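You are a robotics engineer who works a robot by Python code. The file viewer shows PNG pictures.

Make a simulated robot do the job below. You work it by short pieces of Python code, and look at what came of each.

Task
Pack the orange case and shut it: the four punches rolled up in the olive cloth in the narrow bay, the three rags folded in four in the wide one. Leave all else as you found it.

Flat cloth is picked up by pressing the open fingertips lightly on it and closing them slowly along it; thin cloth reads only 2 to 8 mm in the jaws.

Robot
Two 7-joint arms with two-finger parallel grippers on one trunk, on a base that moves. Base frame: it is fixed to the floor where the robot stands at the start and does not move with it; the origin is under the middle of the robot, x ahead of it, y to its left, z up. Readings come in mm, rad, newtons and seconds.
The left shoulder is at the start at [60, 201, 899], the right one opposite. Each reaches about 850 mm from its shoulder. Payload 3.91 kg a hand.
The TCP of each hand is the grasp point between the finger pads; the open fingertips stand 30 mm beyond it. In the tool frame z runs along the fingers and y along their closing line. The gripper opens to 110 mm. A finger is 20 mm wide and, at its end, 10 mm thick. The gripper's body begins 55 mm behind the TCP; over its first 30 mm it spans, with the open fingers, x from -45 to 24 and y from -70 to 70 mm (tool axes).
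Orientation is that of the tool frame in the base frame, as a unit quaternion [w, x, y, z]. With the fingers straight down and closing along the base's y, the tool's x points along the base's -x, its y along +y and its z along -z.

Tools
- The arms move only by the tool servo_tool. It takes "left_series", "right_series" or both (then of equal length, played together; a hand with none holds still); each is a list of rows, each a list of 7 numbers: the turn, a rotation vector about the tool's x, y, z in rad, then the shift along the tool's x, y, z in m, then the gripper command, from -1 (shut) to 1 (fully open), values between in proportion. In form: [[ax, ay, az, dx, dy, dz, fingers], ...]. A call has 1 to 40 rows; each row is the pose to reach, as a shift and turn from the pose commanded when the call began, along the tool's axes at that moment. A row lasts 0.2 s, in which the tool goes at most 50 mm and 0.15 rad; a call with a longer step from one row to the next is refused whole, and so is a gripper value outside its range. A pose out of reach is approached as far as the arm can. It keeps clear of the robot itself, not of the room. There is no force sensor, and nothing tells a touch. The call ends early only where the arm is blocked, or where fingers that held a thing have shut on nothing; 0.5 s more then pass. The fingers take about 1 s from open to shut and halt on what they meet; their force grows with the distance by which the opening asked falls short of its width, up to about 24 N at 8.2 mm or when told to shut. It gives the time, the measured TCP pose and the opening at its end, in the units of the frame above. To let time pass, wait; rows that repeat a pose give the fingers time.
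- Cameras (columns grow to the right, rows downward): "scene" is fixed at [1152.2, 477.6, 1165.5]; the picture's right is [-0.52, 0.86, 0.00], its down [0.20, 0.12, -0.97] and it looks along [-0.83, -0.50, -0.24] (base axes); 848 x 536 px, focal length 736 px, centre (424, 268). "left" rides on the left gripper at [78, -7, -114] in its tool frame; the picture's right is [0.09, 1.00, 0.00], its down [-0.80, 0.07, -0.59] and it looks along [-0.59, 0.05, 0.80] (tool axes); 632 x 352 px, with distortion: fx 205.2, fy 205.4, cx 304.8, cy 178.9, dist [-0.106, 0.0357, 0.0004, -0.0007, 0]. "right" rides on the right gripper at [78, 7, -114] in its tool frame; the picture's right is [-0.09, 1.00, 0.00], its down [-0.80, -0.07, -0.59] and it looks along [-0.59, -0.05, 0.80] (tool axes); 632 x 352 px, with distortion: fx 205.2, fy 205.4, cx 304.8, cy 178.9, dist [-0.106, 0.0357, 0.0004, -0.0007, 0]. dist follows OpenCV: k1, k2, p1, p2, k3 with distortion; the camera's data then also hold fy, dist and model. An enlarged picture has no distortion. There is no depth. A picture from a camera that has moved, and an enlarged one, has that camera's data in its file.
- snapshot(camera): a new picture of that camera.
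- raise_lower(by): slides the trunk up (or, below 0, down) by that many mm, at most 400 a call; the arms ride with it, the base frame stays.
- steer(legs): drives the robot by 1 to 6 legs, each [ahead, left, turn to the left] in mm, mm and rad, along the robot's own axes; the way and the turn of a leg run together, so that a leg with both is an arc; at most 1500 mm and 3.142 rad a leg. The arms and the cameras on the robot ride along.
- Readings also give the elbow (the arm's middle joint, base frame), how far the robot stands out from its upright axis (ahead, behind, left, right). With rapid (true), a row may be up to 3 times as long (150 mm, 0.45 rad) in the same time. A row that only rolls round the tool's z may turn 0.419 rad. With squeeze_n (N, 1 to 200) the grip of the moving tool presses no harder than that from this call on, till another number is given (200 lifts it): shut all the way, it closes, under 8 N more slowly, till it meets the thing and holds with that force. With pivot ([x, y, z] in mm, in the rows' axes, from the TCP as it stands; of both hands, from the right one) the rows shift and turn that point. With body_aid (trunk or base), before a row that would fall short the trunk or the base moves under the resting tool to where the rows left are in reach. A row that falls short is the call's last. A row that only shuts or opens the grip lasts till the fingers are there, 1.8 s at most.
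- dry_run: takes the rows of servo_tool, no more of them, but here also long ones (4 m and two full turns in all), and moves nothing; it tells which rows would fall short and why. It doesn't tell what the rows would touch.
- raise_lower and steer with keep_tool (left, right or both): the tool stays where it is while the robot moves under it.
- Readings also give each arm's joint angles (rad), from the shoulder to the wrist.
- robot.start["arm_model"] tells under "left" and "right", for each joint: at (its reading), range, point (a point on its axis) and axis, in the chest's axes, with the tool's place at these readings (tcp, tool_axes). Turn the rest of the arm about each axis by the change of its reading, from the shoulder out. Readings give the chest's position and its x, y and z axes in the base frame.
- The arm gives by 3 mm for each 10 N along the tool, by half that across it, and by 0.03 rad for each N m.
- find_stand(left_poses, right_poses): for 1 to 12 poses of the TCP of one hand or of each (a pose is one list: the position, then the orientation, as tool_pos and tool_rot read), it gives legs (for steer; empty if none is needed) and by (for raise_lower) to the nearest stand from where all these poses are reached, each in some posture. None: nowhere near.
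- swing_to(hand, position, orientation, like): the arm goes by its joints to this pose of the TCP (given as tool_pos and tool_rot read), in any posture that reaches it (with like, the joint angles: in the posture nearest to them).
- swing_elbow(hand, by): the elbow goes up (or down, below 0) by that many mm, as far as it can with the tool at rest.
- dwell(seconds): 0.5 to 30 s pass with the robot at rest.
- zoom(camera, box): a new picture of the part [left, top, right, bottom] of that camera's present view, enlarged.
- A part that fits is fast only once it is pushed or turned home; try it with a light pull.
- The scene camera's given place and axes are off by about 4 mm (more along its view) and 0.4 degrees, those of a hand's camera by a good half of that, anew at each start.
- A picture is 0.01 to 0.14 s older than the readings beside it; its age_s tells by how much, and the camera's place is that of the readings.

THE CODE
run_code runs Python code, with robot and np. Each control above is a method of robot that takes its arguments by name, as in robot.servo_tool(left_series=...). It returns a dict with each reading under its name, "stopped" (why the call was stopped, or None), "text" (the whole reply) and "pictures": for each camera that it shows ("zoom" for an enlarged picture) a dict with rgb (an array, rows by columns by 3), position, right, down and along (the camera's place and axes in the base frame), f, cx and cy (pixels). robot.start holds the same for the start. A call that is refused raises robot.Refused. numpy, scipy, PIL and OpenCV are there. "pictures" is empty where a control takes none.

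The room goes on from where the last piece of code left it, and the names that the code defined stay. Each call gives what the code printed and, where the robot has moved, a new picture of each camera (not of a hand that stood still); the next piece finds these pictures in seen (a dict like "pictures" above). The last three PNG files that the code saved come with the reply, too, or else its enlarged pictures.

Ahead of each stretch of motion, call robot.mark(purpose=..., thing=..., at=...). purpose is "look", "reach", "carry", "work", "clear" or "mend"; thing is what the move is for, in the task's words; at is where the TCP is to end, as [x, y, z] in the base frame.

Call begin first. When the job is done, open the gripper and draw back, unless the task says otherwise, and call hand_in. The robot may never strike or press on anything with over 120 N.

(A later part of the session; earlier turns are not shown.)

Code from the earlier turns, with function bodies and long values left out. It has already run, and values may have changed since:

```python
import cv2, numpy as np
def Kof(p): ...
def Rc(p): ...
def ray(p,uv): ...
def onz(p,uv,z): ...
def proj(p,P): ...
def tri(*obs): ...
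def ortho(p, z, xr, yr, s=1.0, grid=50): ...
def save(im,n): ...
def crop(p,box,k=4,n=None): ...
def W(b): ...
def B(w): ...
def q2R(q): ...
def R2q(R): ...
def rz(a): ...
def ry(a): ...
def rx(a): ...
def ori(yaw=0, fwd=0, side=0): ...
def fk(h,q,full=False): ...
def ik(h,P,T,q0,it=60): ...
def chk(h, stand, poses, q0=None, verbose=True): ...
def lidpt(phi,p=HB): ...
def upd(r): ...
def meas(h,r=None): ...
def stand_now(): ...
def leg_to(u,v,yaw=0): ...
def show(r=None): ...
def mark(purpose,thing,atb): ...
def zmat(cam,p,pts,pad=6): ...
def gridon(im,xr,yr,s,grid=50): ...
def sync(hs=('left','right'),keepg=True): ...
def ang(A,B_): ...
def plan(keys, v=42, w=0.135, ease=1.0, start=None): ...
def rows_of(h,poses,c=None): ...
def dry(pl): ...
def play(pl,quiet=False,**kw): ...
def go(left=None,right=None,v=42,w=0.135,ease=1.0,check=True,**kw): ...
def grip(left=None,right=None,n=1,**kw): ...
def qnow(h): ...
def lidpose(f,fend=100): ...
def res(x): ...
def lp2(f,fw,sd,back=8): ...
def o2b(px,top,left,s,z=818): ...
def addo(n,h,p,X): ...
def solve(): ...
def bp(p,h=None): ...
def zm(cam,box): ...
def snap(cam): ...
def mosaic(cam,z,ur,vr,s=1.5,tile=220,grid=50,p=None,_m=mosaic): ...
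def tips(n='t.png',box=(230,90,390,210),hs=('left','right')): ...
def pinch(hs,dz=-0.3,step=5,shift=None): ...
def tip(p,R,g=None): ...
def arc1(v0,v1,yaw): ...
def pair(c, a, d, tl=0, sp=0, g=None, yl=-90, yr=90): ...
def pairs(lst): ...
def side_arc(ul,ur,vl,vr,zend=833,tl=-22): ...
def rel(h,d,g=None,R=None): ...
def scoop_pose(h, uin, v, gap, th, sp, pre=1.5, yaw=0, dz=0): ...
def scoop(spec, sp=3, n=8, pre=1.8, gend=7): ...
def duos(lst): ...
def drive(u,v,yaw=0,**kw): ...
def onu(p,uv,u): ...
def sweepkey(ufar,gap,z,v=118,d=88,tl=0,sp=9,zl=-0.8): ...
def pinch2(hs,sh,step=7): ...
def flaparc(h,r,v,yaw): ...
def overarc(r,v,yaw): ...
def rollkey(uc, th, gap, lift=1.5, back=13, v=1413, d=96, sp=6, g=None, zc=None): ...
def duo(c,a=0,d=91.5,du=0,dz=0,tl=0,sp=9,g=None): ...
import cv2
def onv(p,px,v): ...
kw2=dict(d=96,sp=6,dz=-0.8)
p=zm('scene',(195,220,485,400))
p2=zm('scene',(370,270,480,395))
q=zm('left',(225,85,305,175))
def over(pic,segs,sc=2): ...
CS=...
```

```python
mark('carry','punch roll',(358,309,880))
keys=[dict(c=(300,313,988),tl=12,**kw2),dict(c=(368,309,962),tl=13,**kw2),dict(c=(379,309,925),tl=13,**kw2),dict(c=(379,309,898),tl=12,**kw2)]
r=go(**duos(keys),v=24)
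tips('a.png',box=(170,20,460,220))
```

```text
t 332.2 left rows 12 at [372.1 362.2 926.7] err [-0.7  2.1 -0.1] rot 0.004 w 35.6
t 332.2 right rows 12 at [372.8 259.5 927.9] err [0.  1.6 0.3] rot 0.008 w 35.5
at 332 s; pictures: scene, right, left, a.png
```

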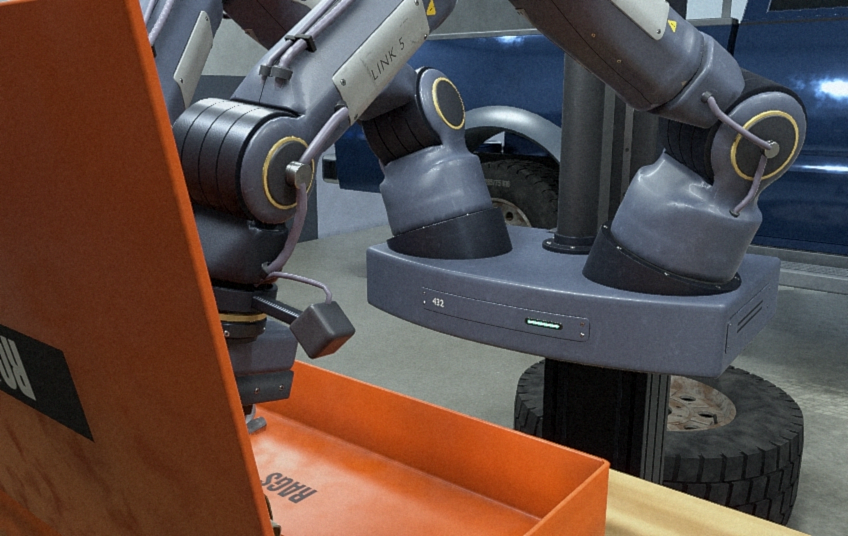

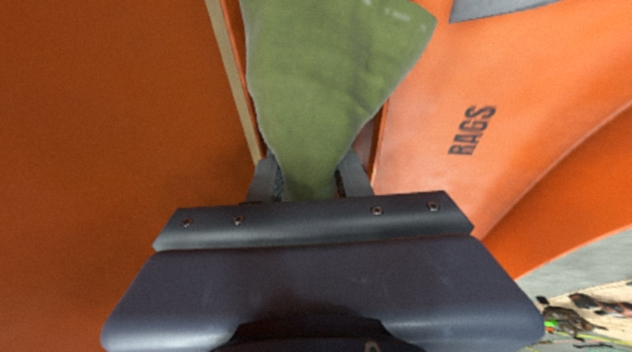

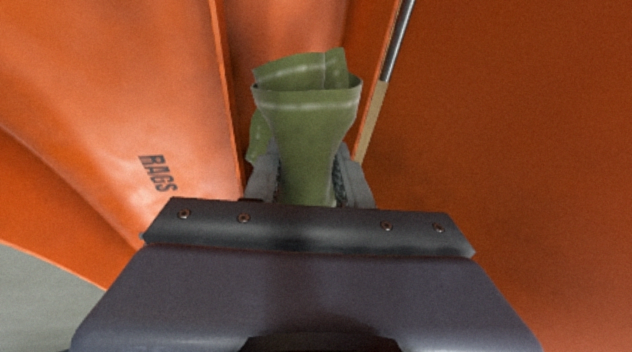

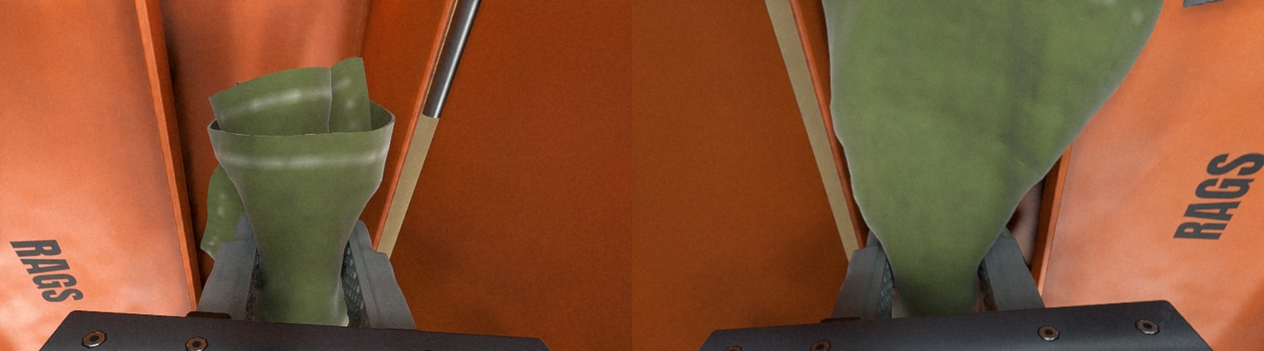

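```python
rp=snap('right')
for z in (850,868,885):
    print(z,np.round(onz(rp,[(436,16),(388,100),(408,0),(240,0)],z),0).tolist())
save(over(rp,CS),'a.png')
```

```text
850 [[292.0, 183.0, 850.0], [315.0, 242.0, 850.0], [312.0, 174.0, 850.0], [430.0, 164.0, 850.0]]
868 [[297.0, 182.0, 868.0], [318.0, 235.0, 868.0], [315.0, 174.0, 868.0], [422.0, 165.0, 868.0]]
885 [[302.0, 181.0, 885.0], [320.0, 228.0, 885.0], [318.0, 173.0, 885.0], [414.0, 165.0, 885.0]]
at 332 s; pictures: a.png
```

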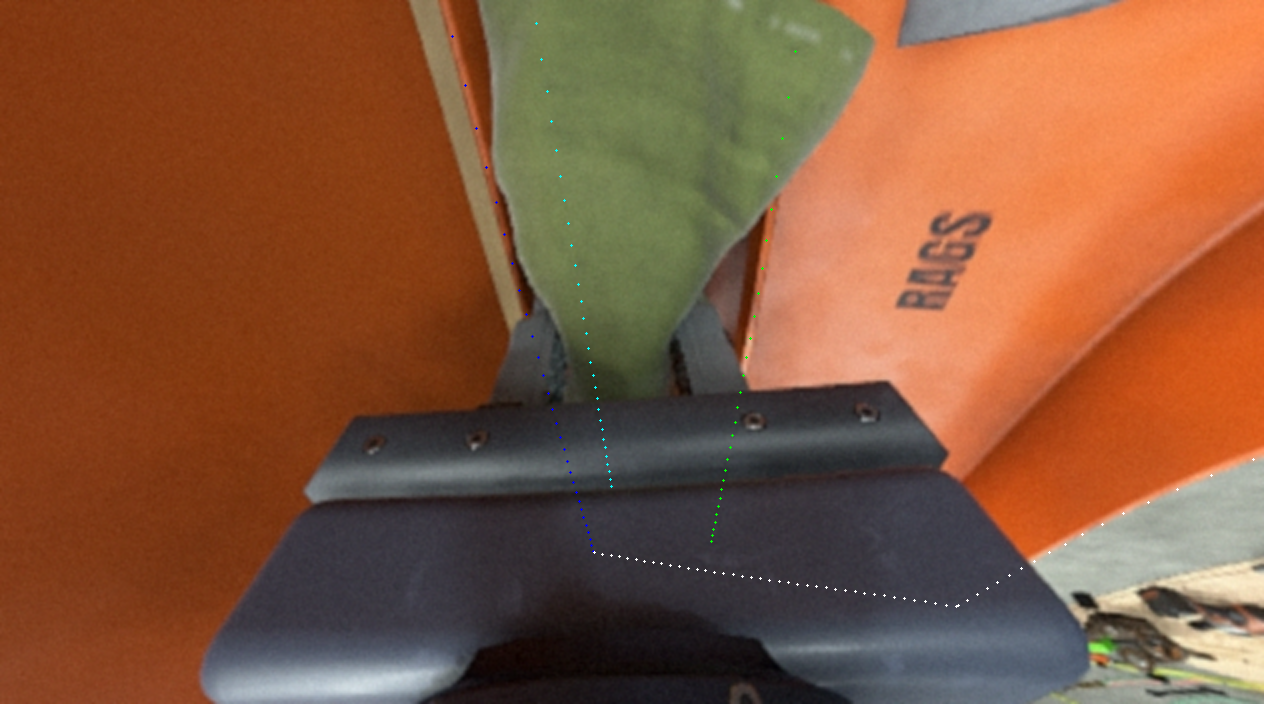

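```python
mark('mend','punch roll',(387,309,985))
r=go(**duos([dict(c=(383,309,922),tl=15,**kw2),dict(c=(396,309,958),tl=18,**kw2)]),v=20)
save(over(snap('right'),CS),'a.png')
```

```text
t 334.1 left rows 6 at [386.5 362.2 985.9] err [-0.3  2.1 -0.1] rot 0.004 w 35.6
t 334.1 right rows 6 at [386.8 259.3 987.3] err [0.1 1.5 0.5] rot 0.005 w 35.5
at 334 s; pictures: scene, right, left, a.png
```

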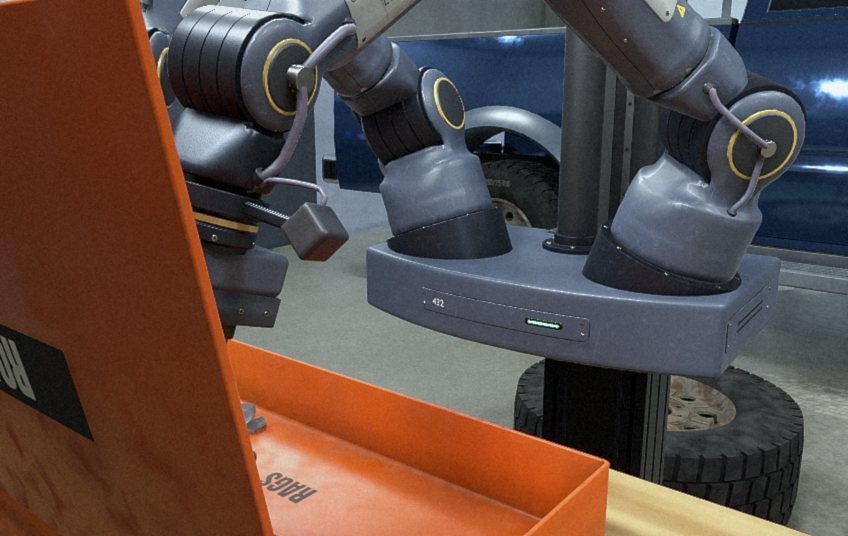

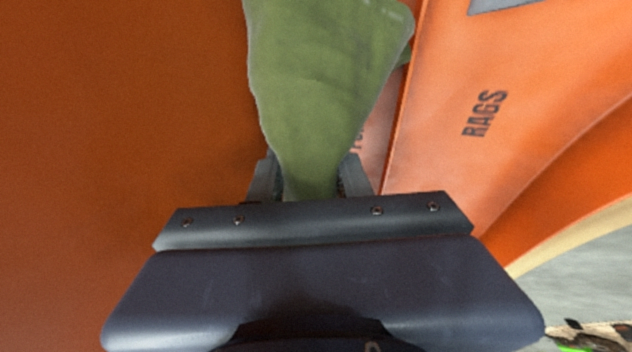

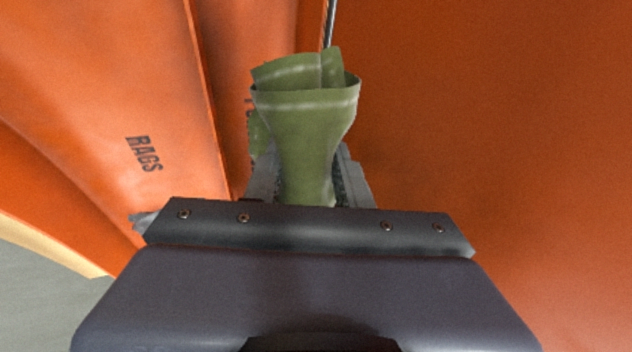

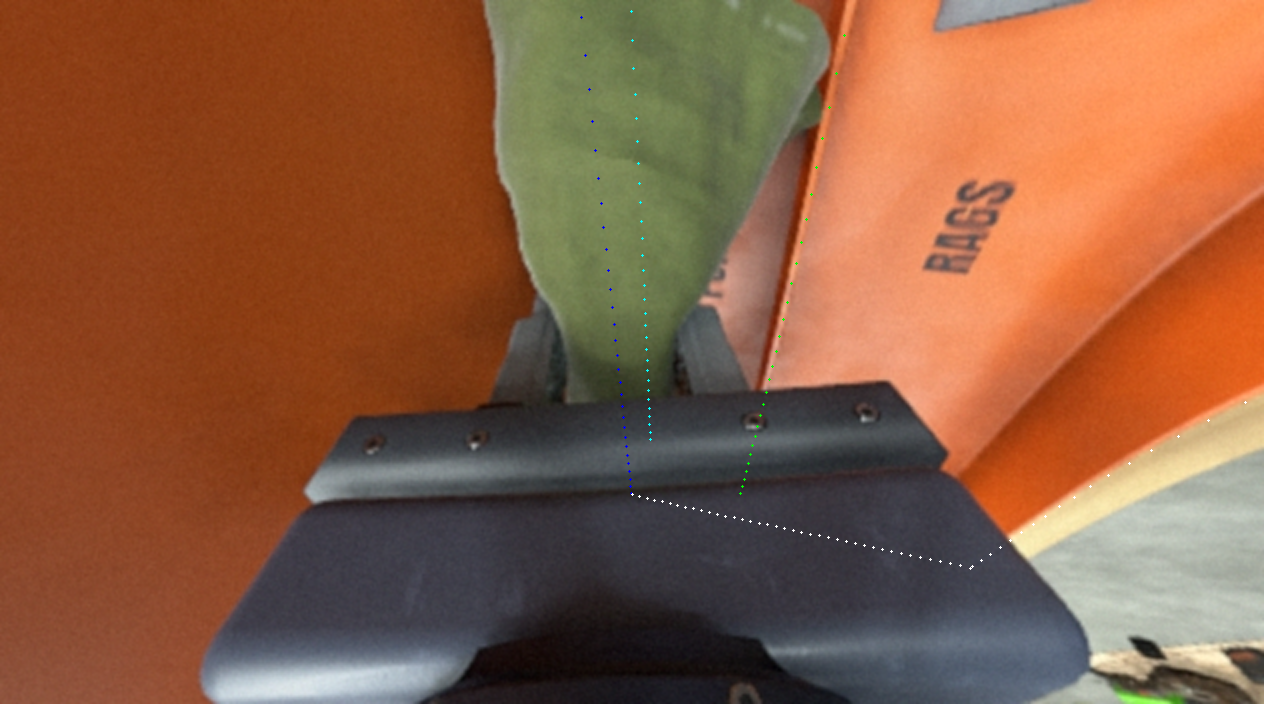

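```python
a=zm('right',(330,0,450,110)); save(a['rgb'],'a.png')
b=zm('left',(200,70,290,200)); save(b['rgb'],'b.png')
rp=snap('right')
for z in (850,868,900,930):
    print(z,np.round(onz(rp,[(414,22),(409,55),(398,66),(245,0)],z),0).tolist())
```

```text
850 [[322.0, 190.0, 850.0], [321.0, 217.0, 850.0], [329.0, 227.0, 850.0], [486.0, 162.0, 850.0]]
868 [[324.0, 189.0, 868.0], [323.0, 214.0, 868.0], [331.0, 223.0, 868.0], [476.0, 162.0, 868.0]]
900 [[328.0, 186.0, 900.0], [327.0, 207.0, 900.0], [333.0, 215.0, 900.0], [457.0, 164.0, 900.0]]
930 [[331.0, 184.0, 930.0], [330.0, 202.0, 930.0], [336.0, 208.0, 930.0], [439.0, 165.0, 930.0]]
at 334 s; pictures: a.png, b.png
```

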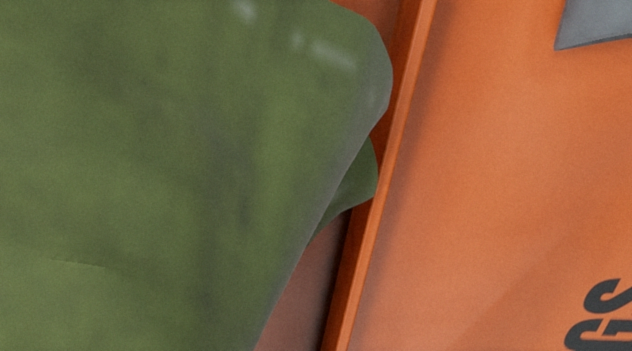

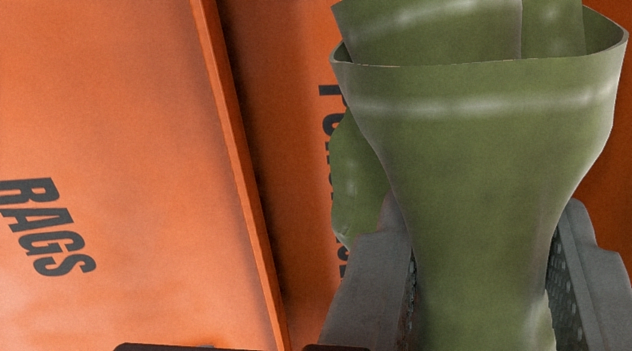

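```python
mark('carry','punch roll',(358,309,880))
r=go(**duos([dict(c=(390,309,932),tl=13,**kw2),dict(c=(387,309,912),tl=12,**kw2),dict(c=(382,309,894),tl=12,**kw2),dict(c=(379,309,874),tl=12,**kw2)]),v=14)
save(over(snap('right'),CS),'a.png')
```

```text
t 336.3 left rows 9 at [372.4 362.  902.4] err [-0.4  1.9 -0.4] rot 0.003 w 35.6
t 336.3 right rows 9 at [373.2 259.1 904.3] err [0.4 1.2 0.7] rot 0.002 w 35.5
at 336 s; pictures: scene, right, left, a.png
```

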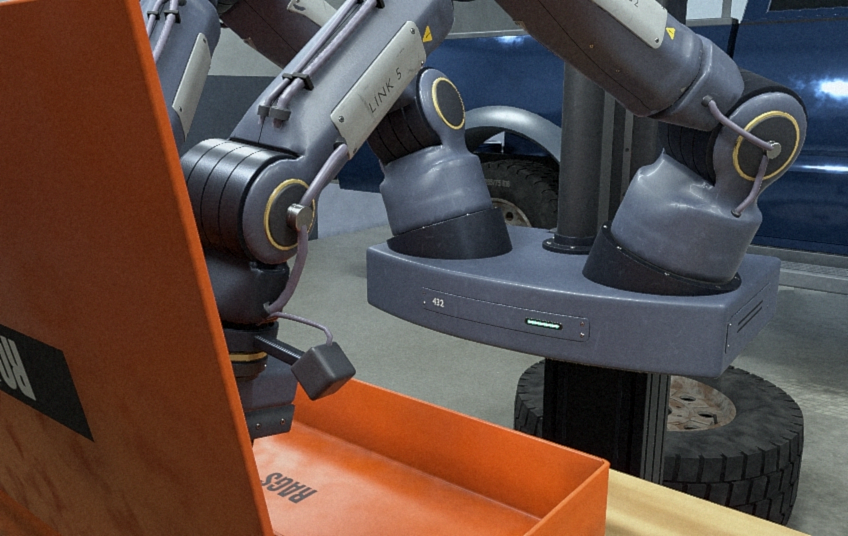

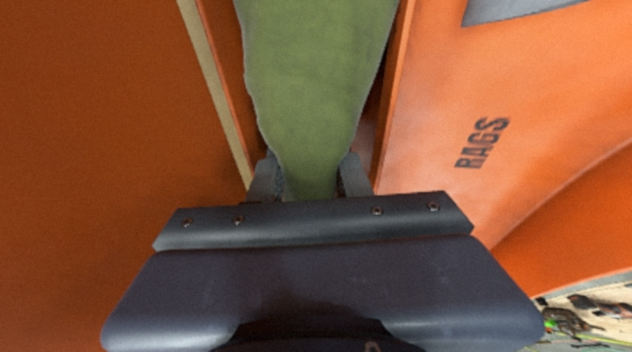

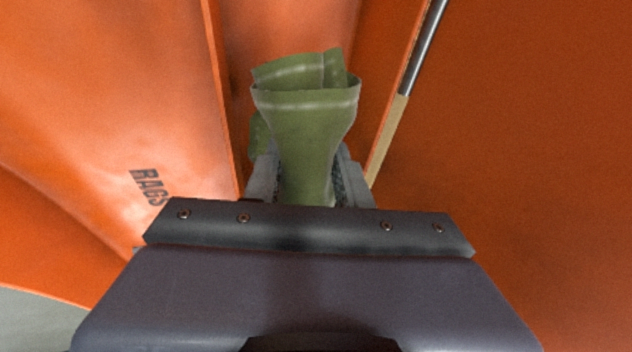

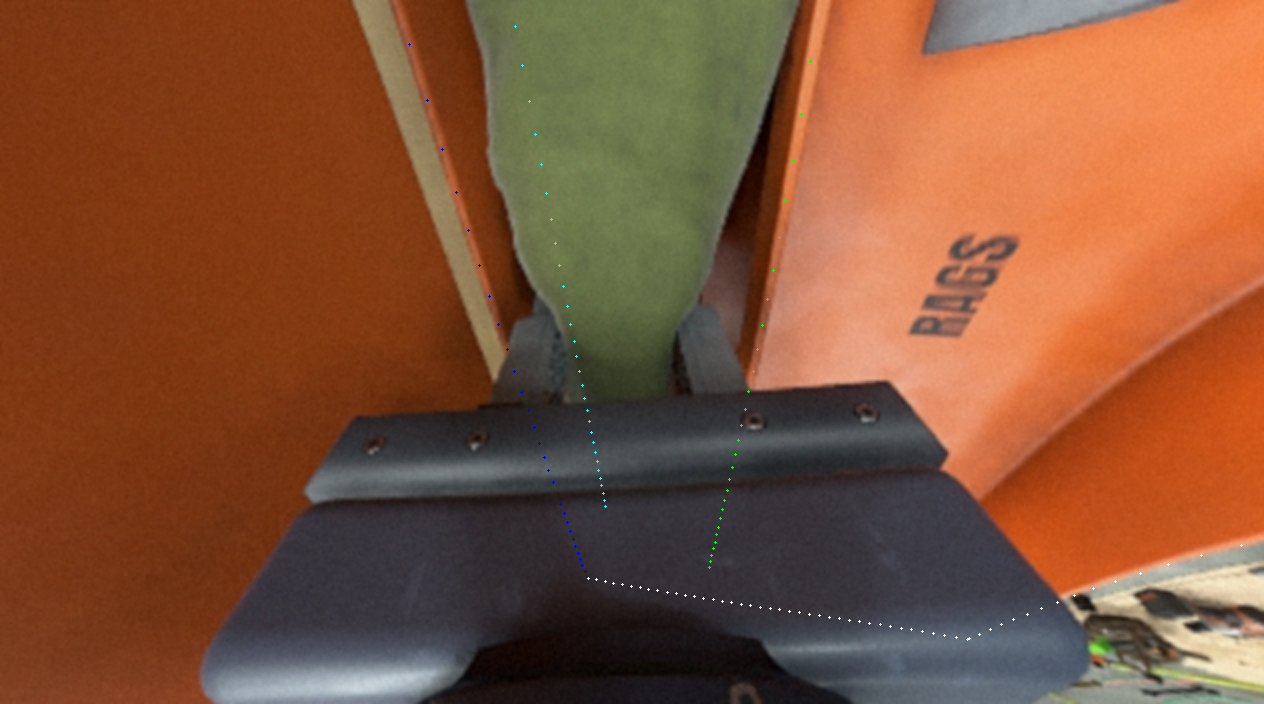

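```python
r=go(**duos([dict(c=(372,309,864),tl=10,**kw2),dict(c=(364,309,857),tl=8,**kw2),dict(c=(363,309,849),tl=8,**kw2)]),v=10)
tips('a.png',box=(170,0,460,220))
```

```text
t 337.6 left rows 5 at [357.9 361.7 879.2] err [-1.   1.6  1.1] rot 0.006 w 35.2
t 337.6 right rows 5 at [358.8 258.9 880. ] err [-0.1  1.   1.1] rot 0.006 w 35.5
at 338 s; pictures: scene, right, left, a.png
```

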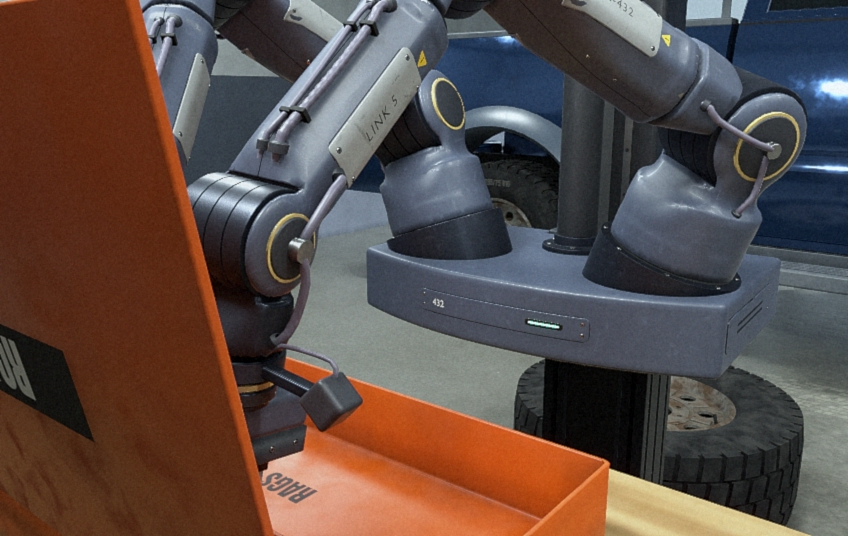

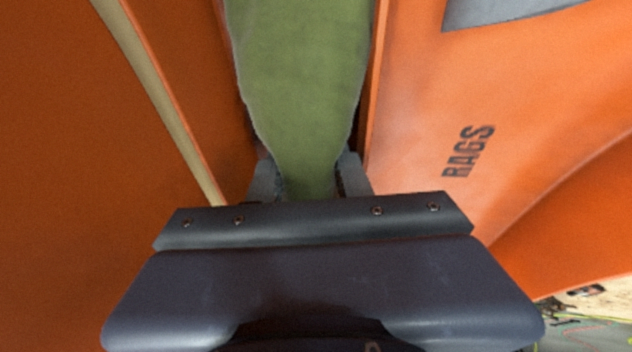

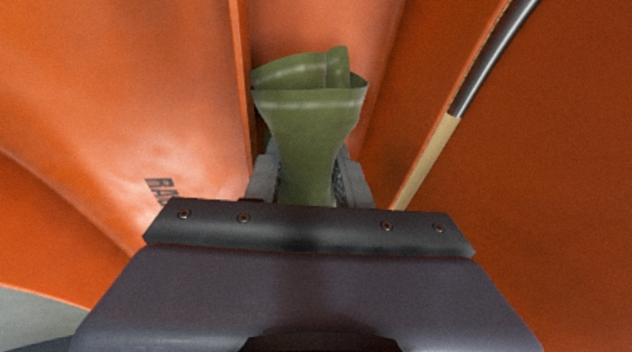

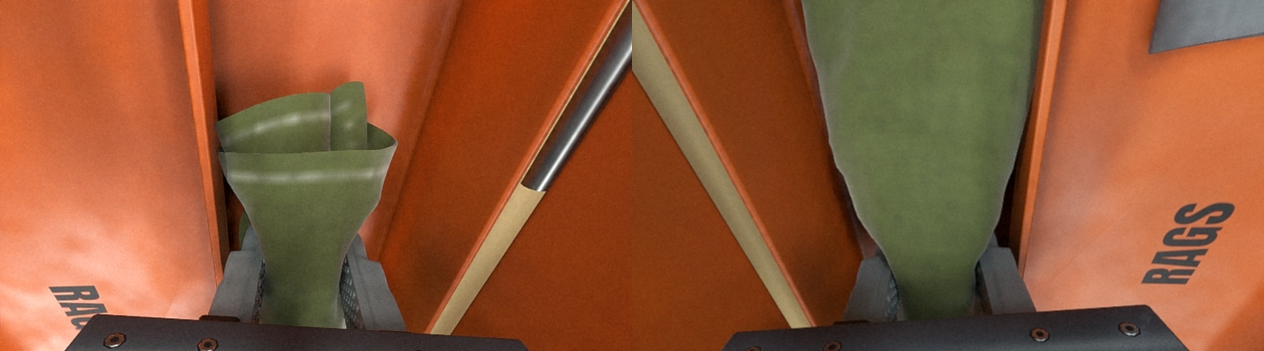

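```python
r=go(**duos([dict(c=(363,309,847),tl=8,**kw2)]),v=10)
mark('clear','punch roll',(320,309,1010))
r=grip(left=38,right=38)
r=go(**duos([dict(c=(366,309,847),tl=9,g=48,**kw2),dict(c=(369,309,852),tl=10,g=56,**kw2),dict(c=(366,309,895),tl=10,g=58,**kw2),dict(c=(345,309,950),tl=10,g=58,**kw2),dict(c=(325,309,980),tl=10,g=58,**kw2)]),v=18)
i1,_=mosaic('left',845,(290,450),(230,560),s=2.5,grid=20); i2,_=mosaic('right',845,(290,450),(60,390),s=2.5,grid=20)
save(np.vstack([i1,i2]),'a.png')
```

```text
t 338.3 left rows 1 at [357.9 361.9 877.8] err [-1.   1.8  1.7] rot 0.004 w 35.2
t 338.3 right rows 1 at [359.  258.9 879.3] err [0.1 1.1 2.4] rot 0.006 w 35.5
t 339.4 left rows 1 at [358.7 361.4 875.8] err [-0.1  1.3 -0.3] rot 0.004 w 38.4
t 339.4 right rows 1 at [357.6 259.2 877.1] err [-1.2  1.3  0.2] rot 0.005 w 36.5
t 342.2 left rows 11 at [ 319.9  361.6 1008.1] err [ 0.1  1.5 -0.9] rot 0.006 w 57.4
t 342.2 right rows 11 at [ 319.3  259.6 1010. ] err [-0.5  1.7  0.2] rot 0.001 w 57.8
at 342 s; pictures: scene, right, left, a.png
```

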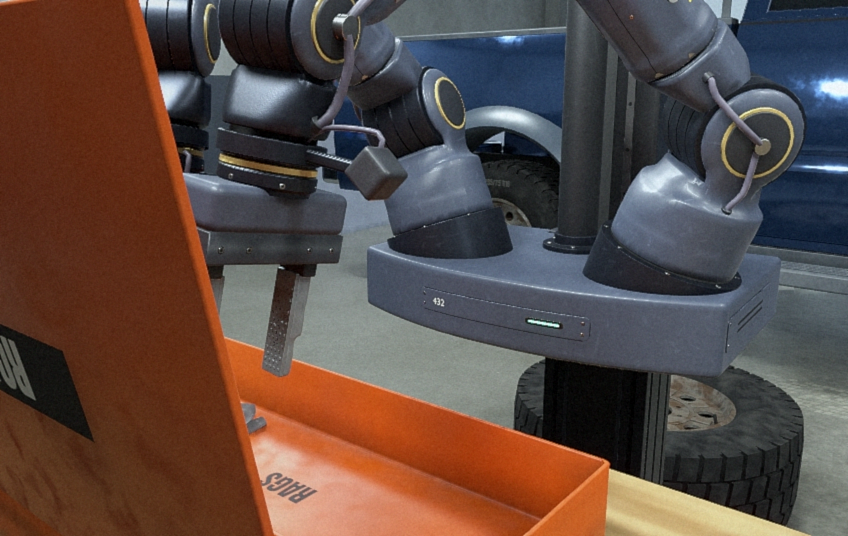

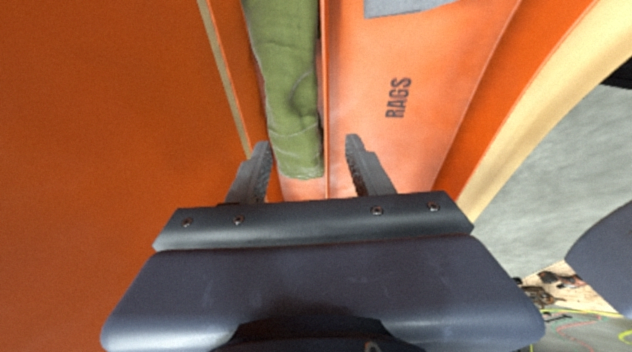

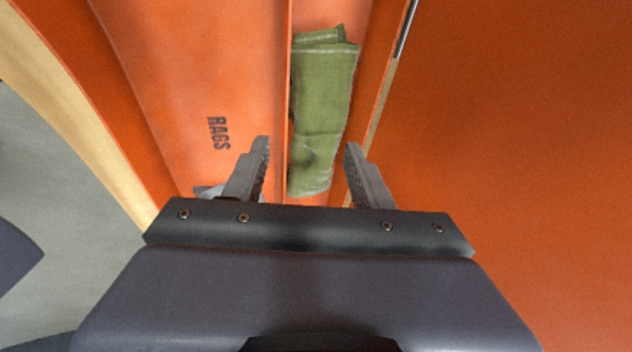

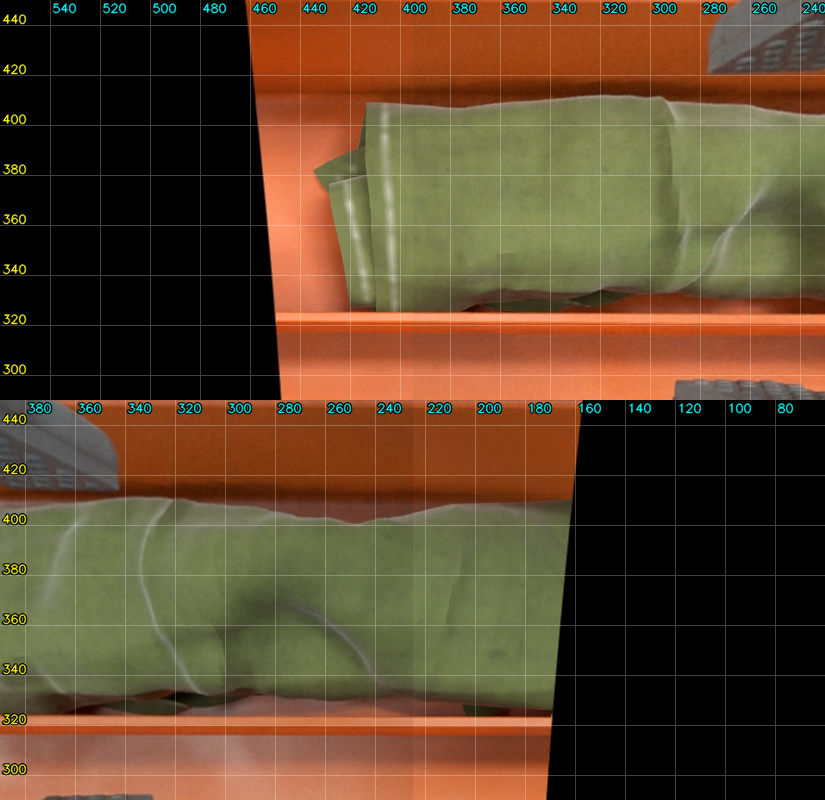

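```python
a=zm('left',(265,130,365,210))['rgb']; b=zm('right',(255,120,345,200))['rgb']; c=zm('left',(270,10,380,90))['rgb']
save(a,'a.png'); save(b,'b.png'); save(c,'c.png')
```

```text
at 342 s; pictures: a.png, b.png, c.png
```

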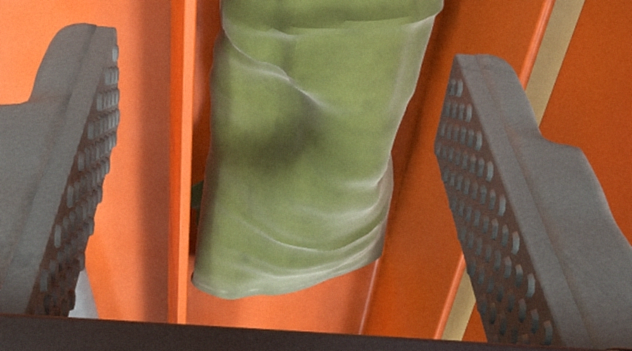

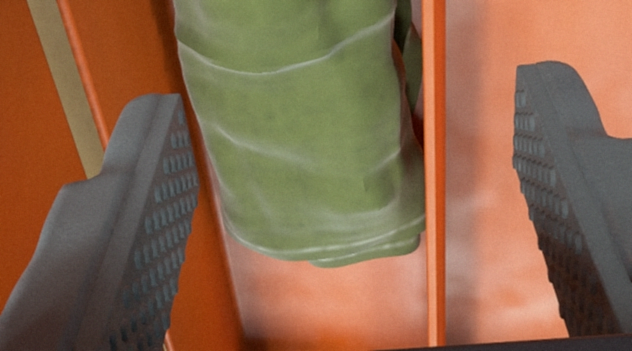

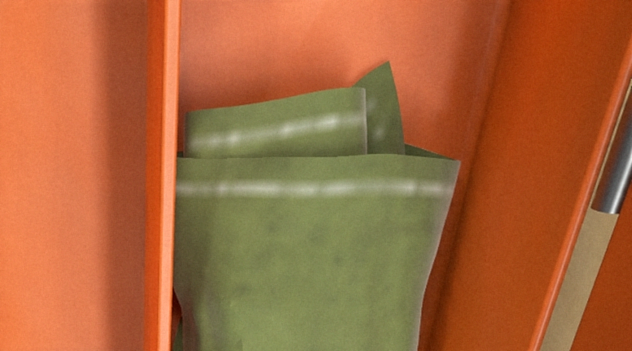

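```python
def cornerposes(NL,NR,z=None,g=26,ins=19.5,side=16):
    NL=np.array(NL[:2],float); NR=np.array(NR[:2],float); t=(NL-NR)/np.linalg.norm(NL-NR); n=np.array([t[1],-t[0]])
    a=np.degrees(np.arctan2(n[1],n[0]))
    PL=NL+ins*n-side*t; PR=NR+ins*n+side*t
    zl,zr=(848.6,849.6) if z is None else (z,z)
    return (np.r_[PL,zl],ori(a-90),g),(np.r_[PR,zr],ori(a+90),g),a,n
NLp,NRp=(336.9,898.5),(322.6,638.4)
mark('reach','pink rag',(349,767,850))
drive(-235,768)
kl,kr,a0,n0=cornerposes(NLp,NRp,z=895); print(a0)
r=go(left=[(kl[0]+[-8,-25,60],rz(a0)@ori(-90,4,-3),34),kl],right=[(kr[0]+[-8,25,60],rz(a0)@ori(90,4,3),34),kr],v=32)
a,_=mosaic('left',824,(300,400),(850,930),5,tile=110,grid=10)
b,_=mosaic('right',824,(290,390),(605,685),5,tile=110,grid=10)
save(np.hstack([a,b]),'m.png')
```

```text
t 345.3 stopped None stand [-237.4  778.9 1133.9    0.1]
  left [ 320.3  805.1 1008.8] z [0.16, -0.11, -0.98] y [0.99, -0.03, 0.17] w 57.4 q [-0.834, 1.014, -0.817, 1.442, 0.531, 0.852, -1.644]
  right [ 317.1  702.8 1010. ] z [0.18, 0.1, -0.98] y [-0.98, 0.03, -0.17] w 57.8 q [-0.115, 0.782, 0.237, 1.524, -0.627, 0.841, -0.881]
-3.1468881919581952
t 347.2 left rows 7 at [355.8 881.3 894.7] err [ 0.4 -0.1 -0.3] rot 0.003 w 25.9
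t 347.2 right rows 7 at [342.6 653.4 895. ] err [-0.3  0.1  0. ] rot 0.006 w 25.8
at 347 s; pictures: scene, right, left, m.png
```

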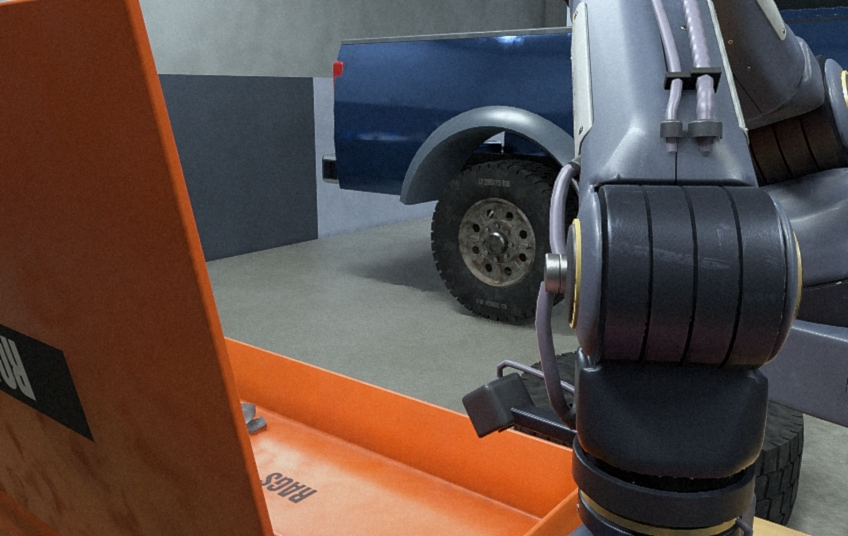

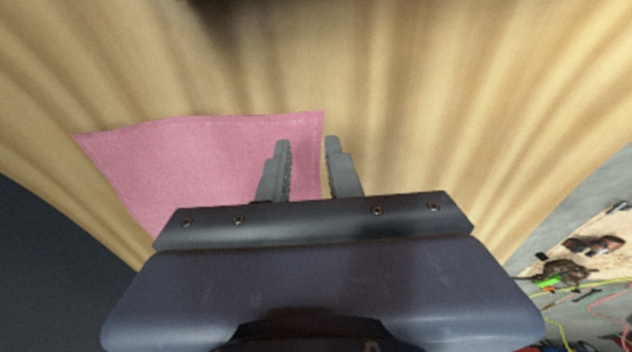

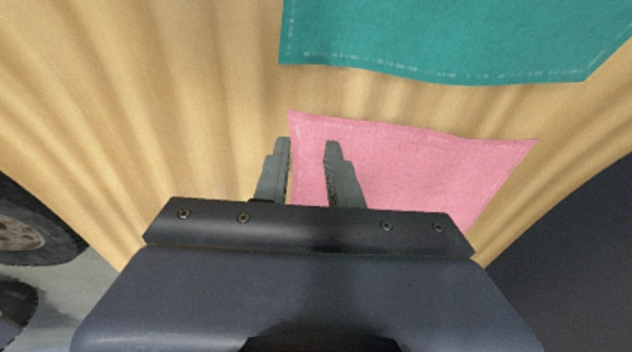

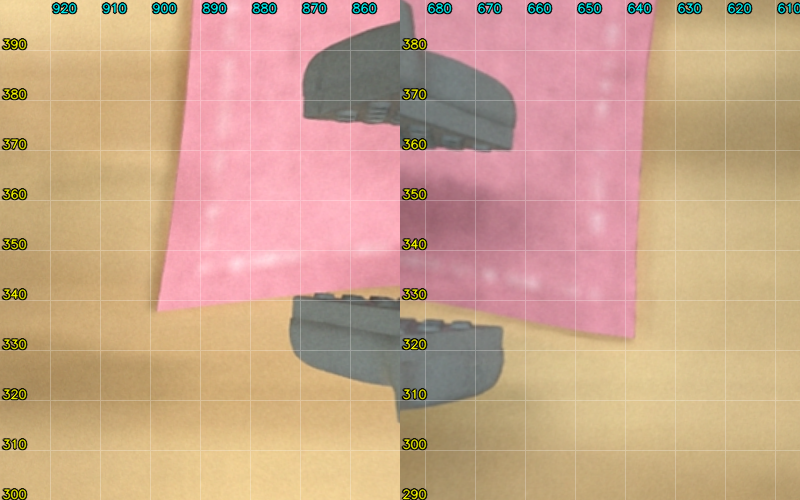

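```python
go(left=[((358.7,880,864),ori(-88),26),((358.7,880,848.6),ori(-88),26)],right=[((344.3,653,864),ori(84),26),((344.3,653,849.6),ori(84),26)],v=[16,6])
tips('t0.png',box=(260,105,360,175))
mark('work','pink rag',(361,767,850))
pinch2(('left','right'),{'left':(10,0.3,0),'right':(10,-1,0)},step=4)
tips(box=(260,105,360,175))
```

```text
t 348.8 left rows 7 at [358.9 880.  851.5] err [0.2 0.  2.9] rot 0.002 w 25.8
t 348.8 right rows 7 at [344.  653.4 852.3] err [-0.3  0.4  2.7] rot 0.004 w 25.8
t 350.8 left rows 7 at [369.6 879.5 851.7] err [ 0.9 -0.8  3.1] rot 0.006 w 2.2
t 350.8 right rows 7 at [354.1 653.  852.4] err [-0.2  1.   2.8] rot 0.009 w 0.0
at 351 s; pictures: scene, right, left, t0.png, t.png
```

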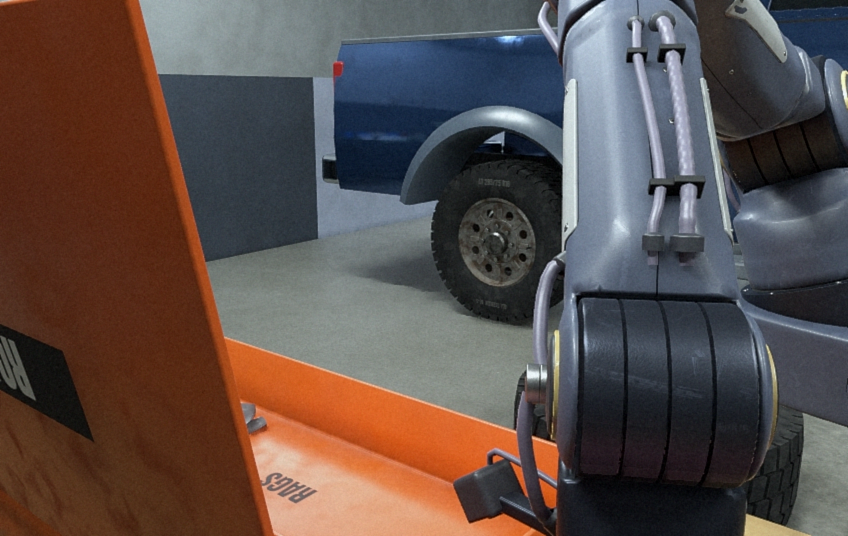

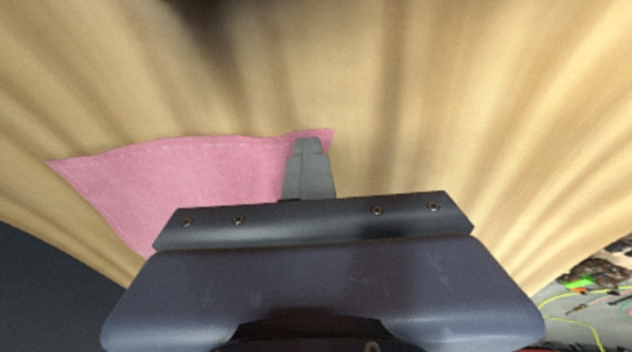

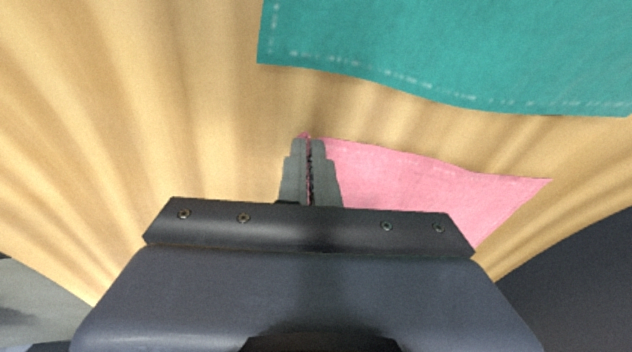

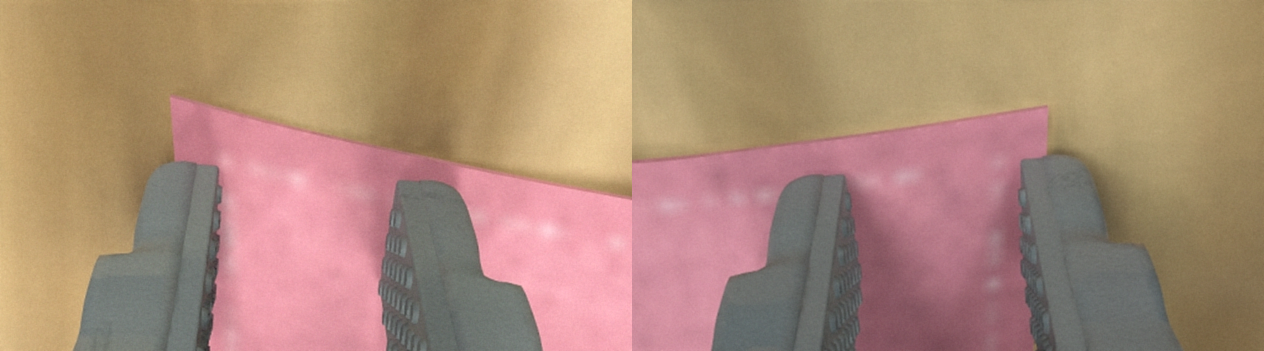

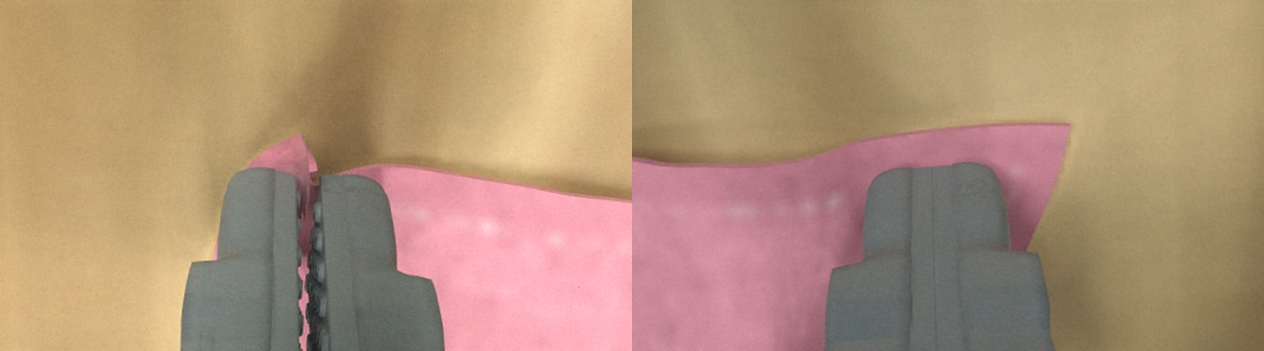

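```python
mark('mend','pink rag',(360,653,850))
go(right=[((354,653,859),ori(84),4),((360,653,860),ori(84),26)],v=4,ease=0.3,check=False)
z=zm('right',(260,105,360,175)); save(z['rgb'],'t.png')
b,_=mosaic('right',824,(310,410),(615,695),5,tile=110,grid=10); save(b,'m.png')
```

```text
t 352.1 right rows 5 at [359.5 653.3 860.3] err [-0.5  0.3  0.3] rot 0.005 w 26.2
at 352 s; pictures: scene, right, t.png, m.png
```

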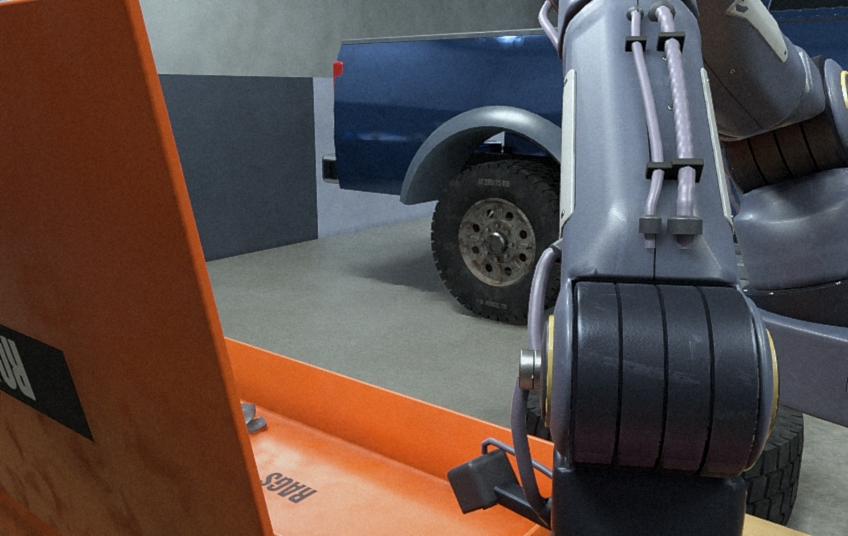

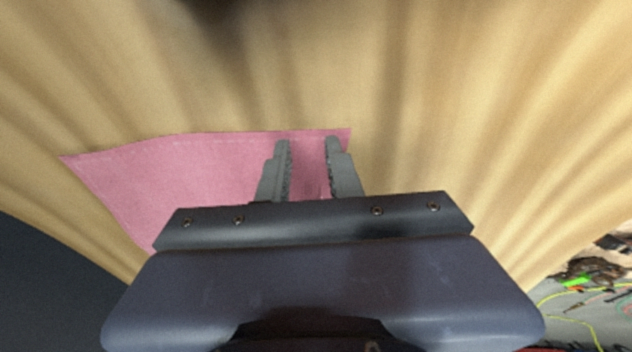

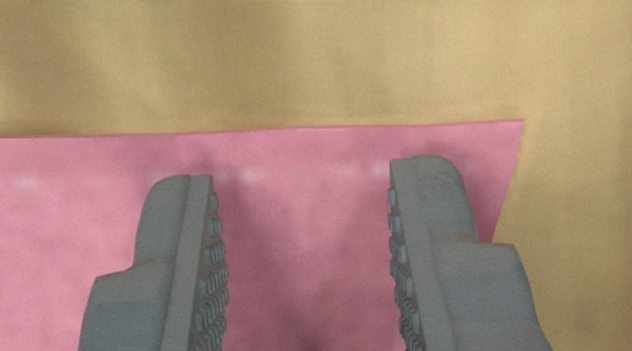

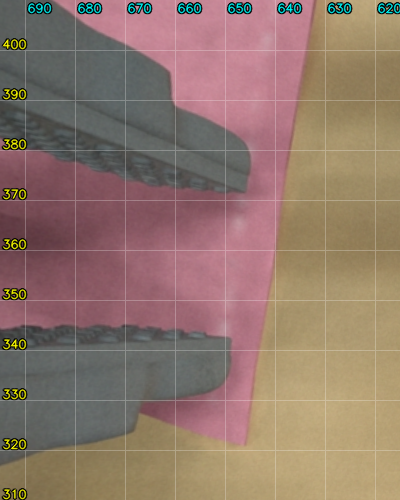

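```python
go(right=[((347,657,857),ori(77),26),((347,657,849.1),ori(77),26)],v=[10,5],check=False)
z=zm('right',(260,105,360,175)); save(z['rgb'],'t.png')
```

```text
t 353.4 right rows 6 at [347.1 657.  852.4] err [ 0.1 -0.   3.3] rot 0.003 w 26.2
at 353 s; pictures: scene, right, t.png
```

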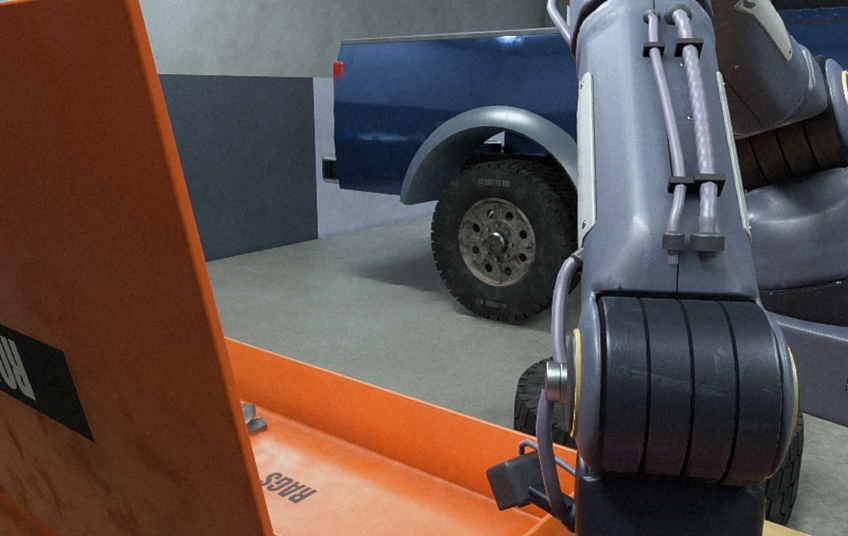

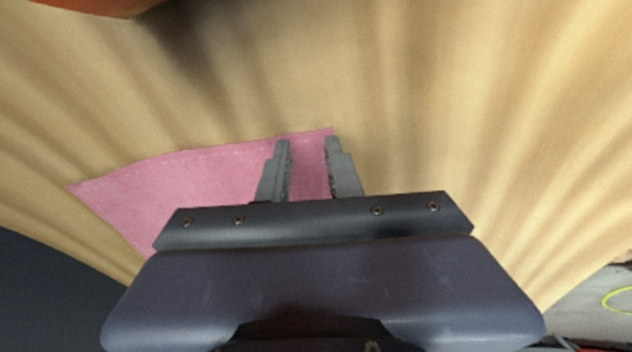

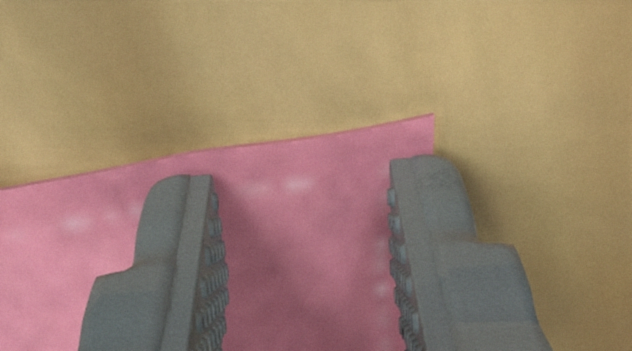

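```python
pinch2(('right',),(9,-2,0),step=4)
tips(box=(260,105,360,175))
```

```text
t 354.9 right rows 7 at [355.2 656.1 852.4] err [-0.8  1.1  3.3] rot 0.003 w 0.0
at 355 s; pictures: scene, right, t.png
```

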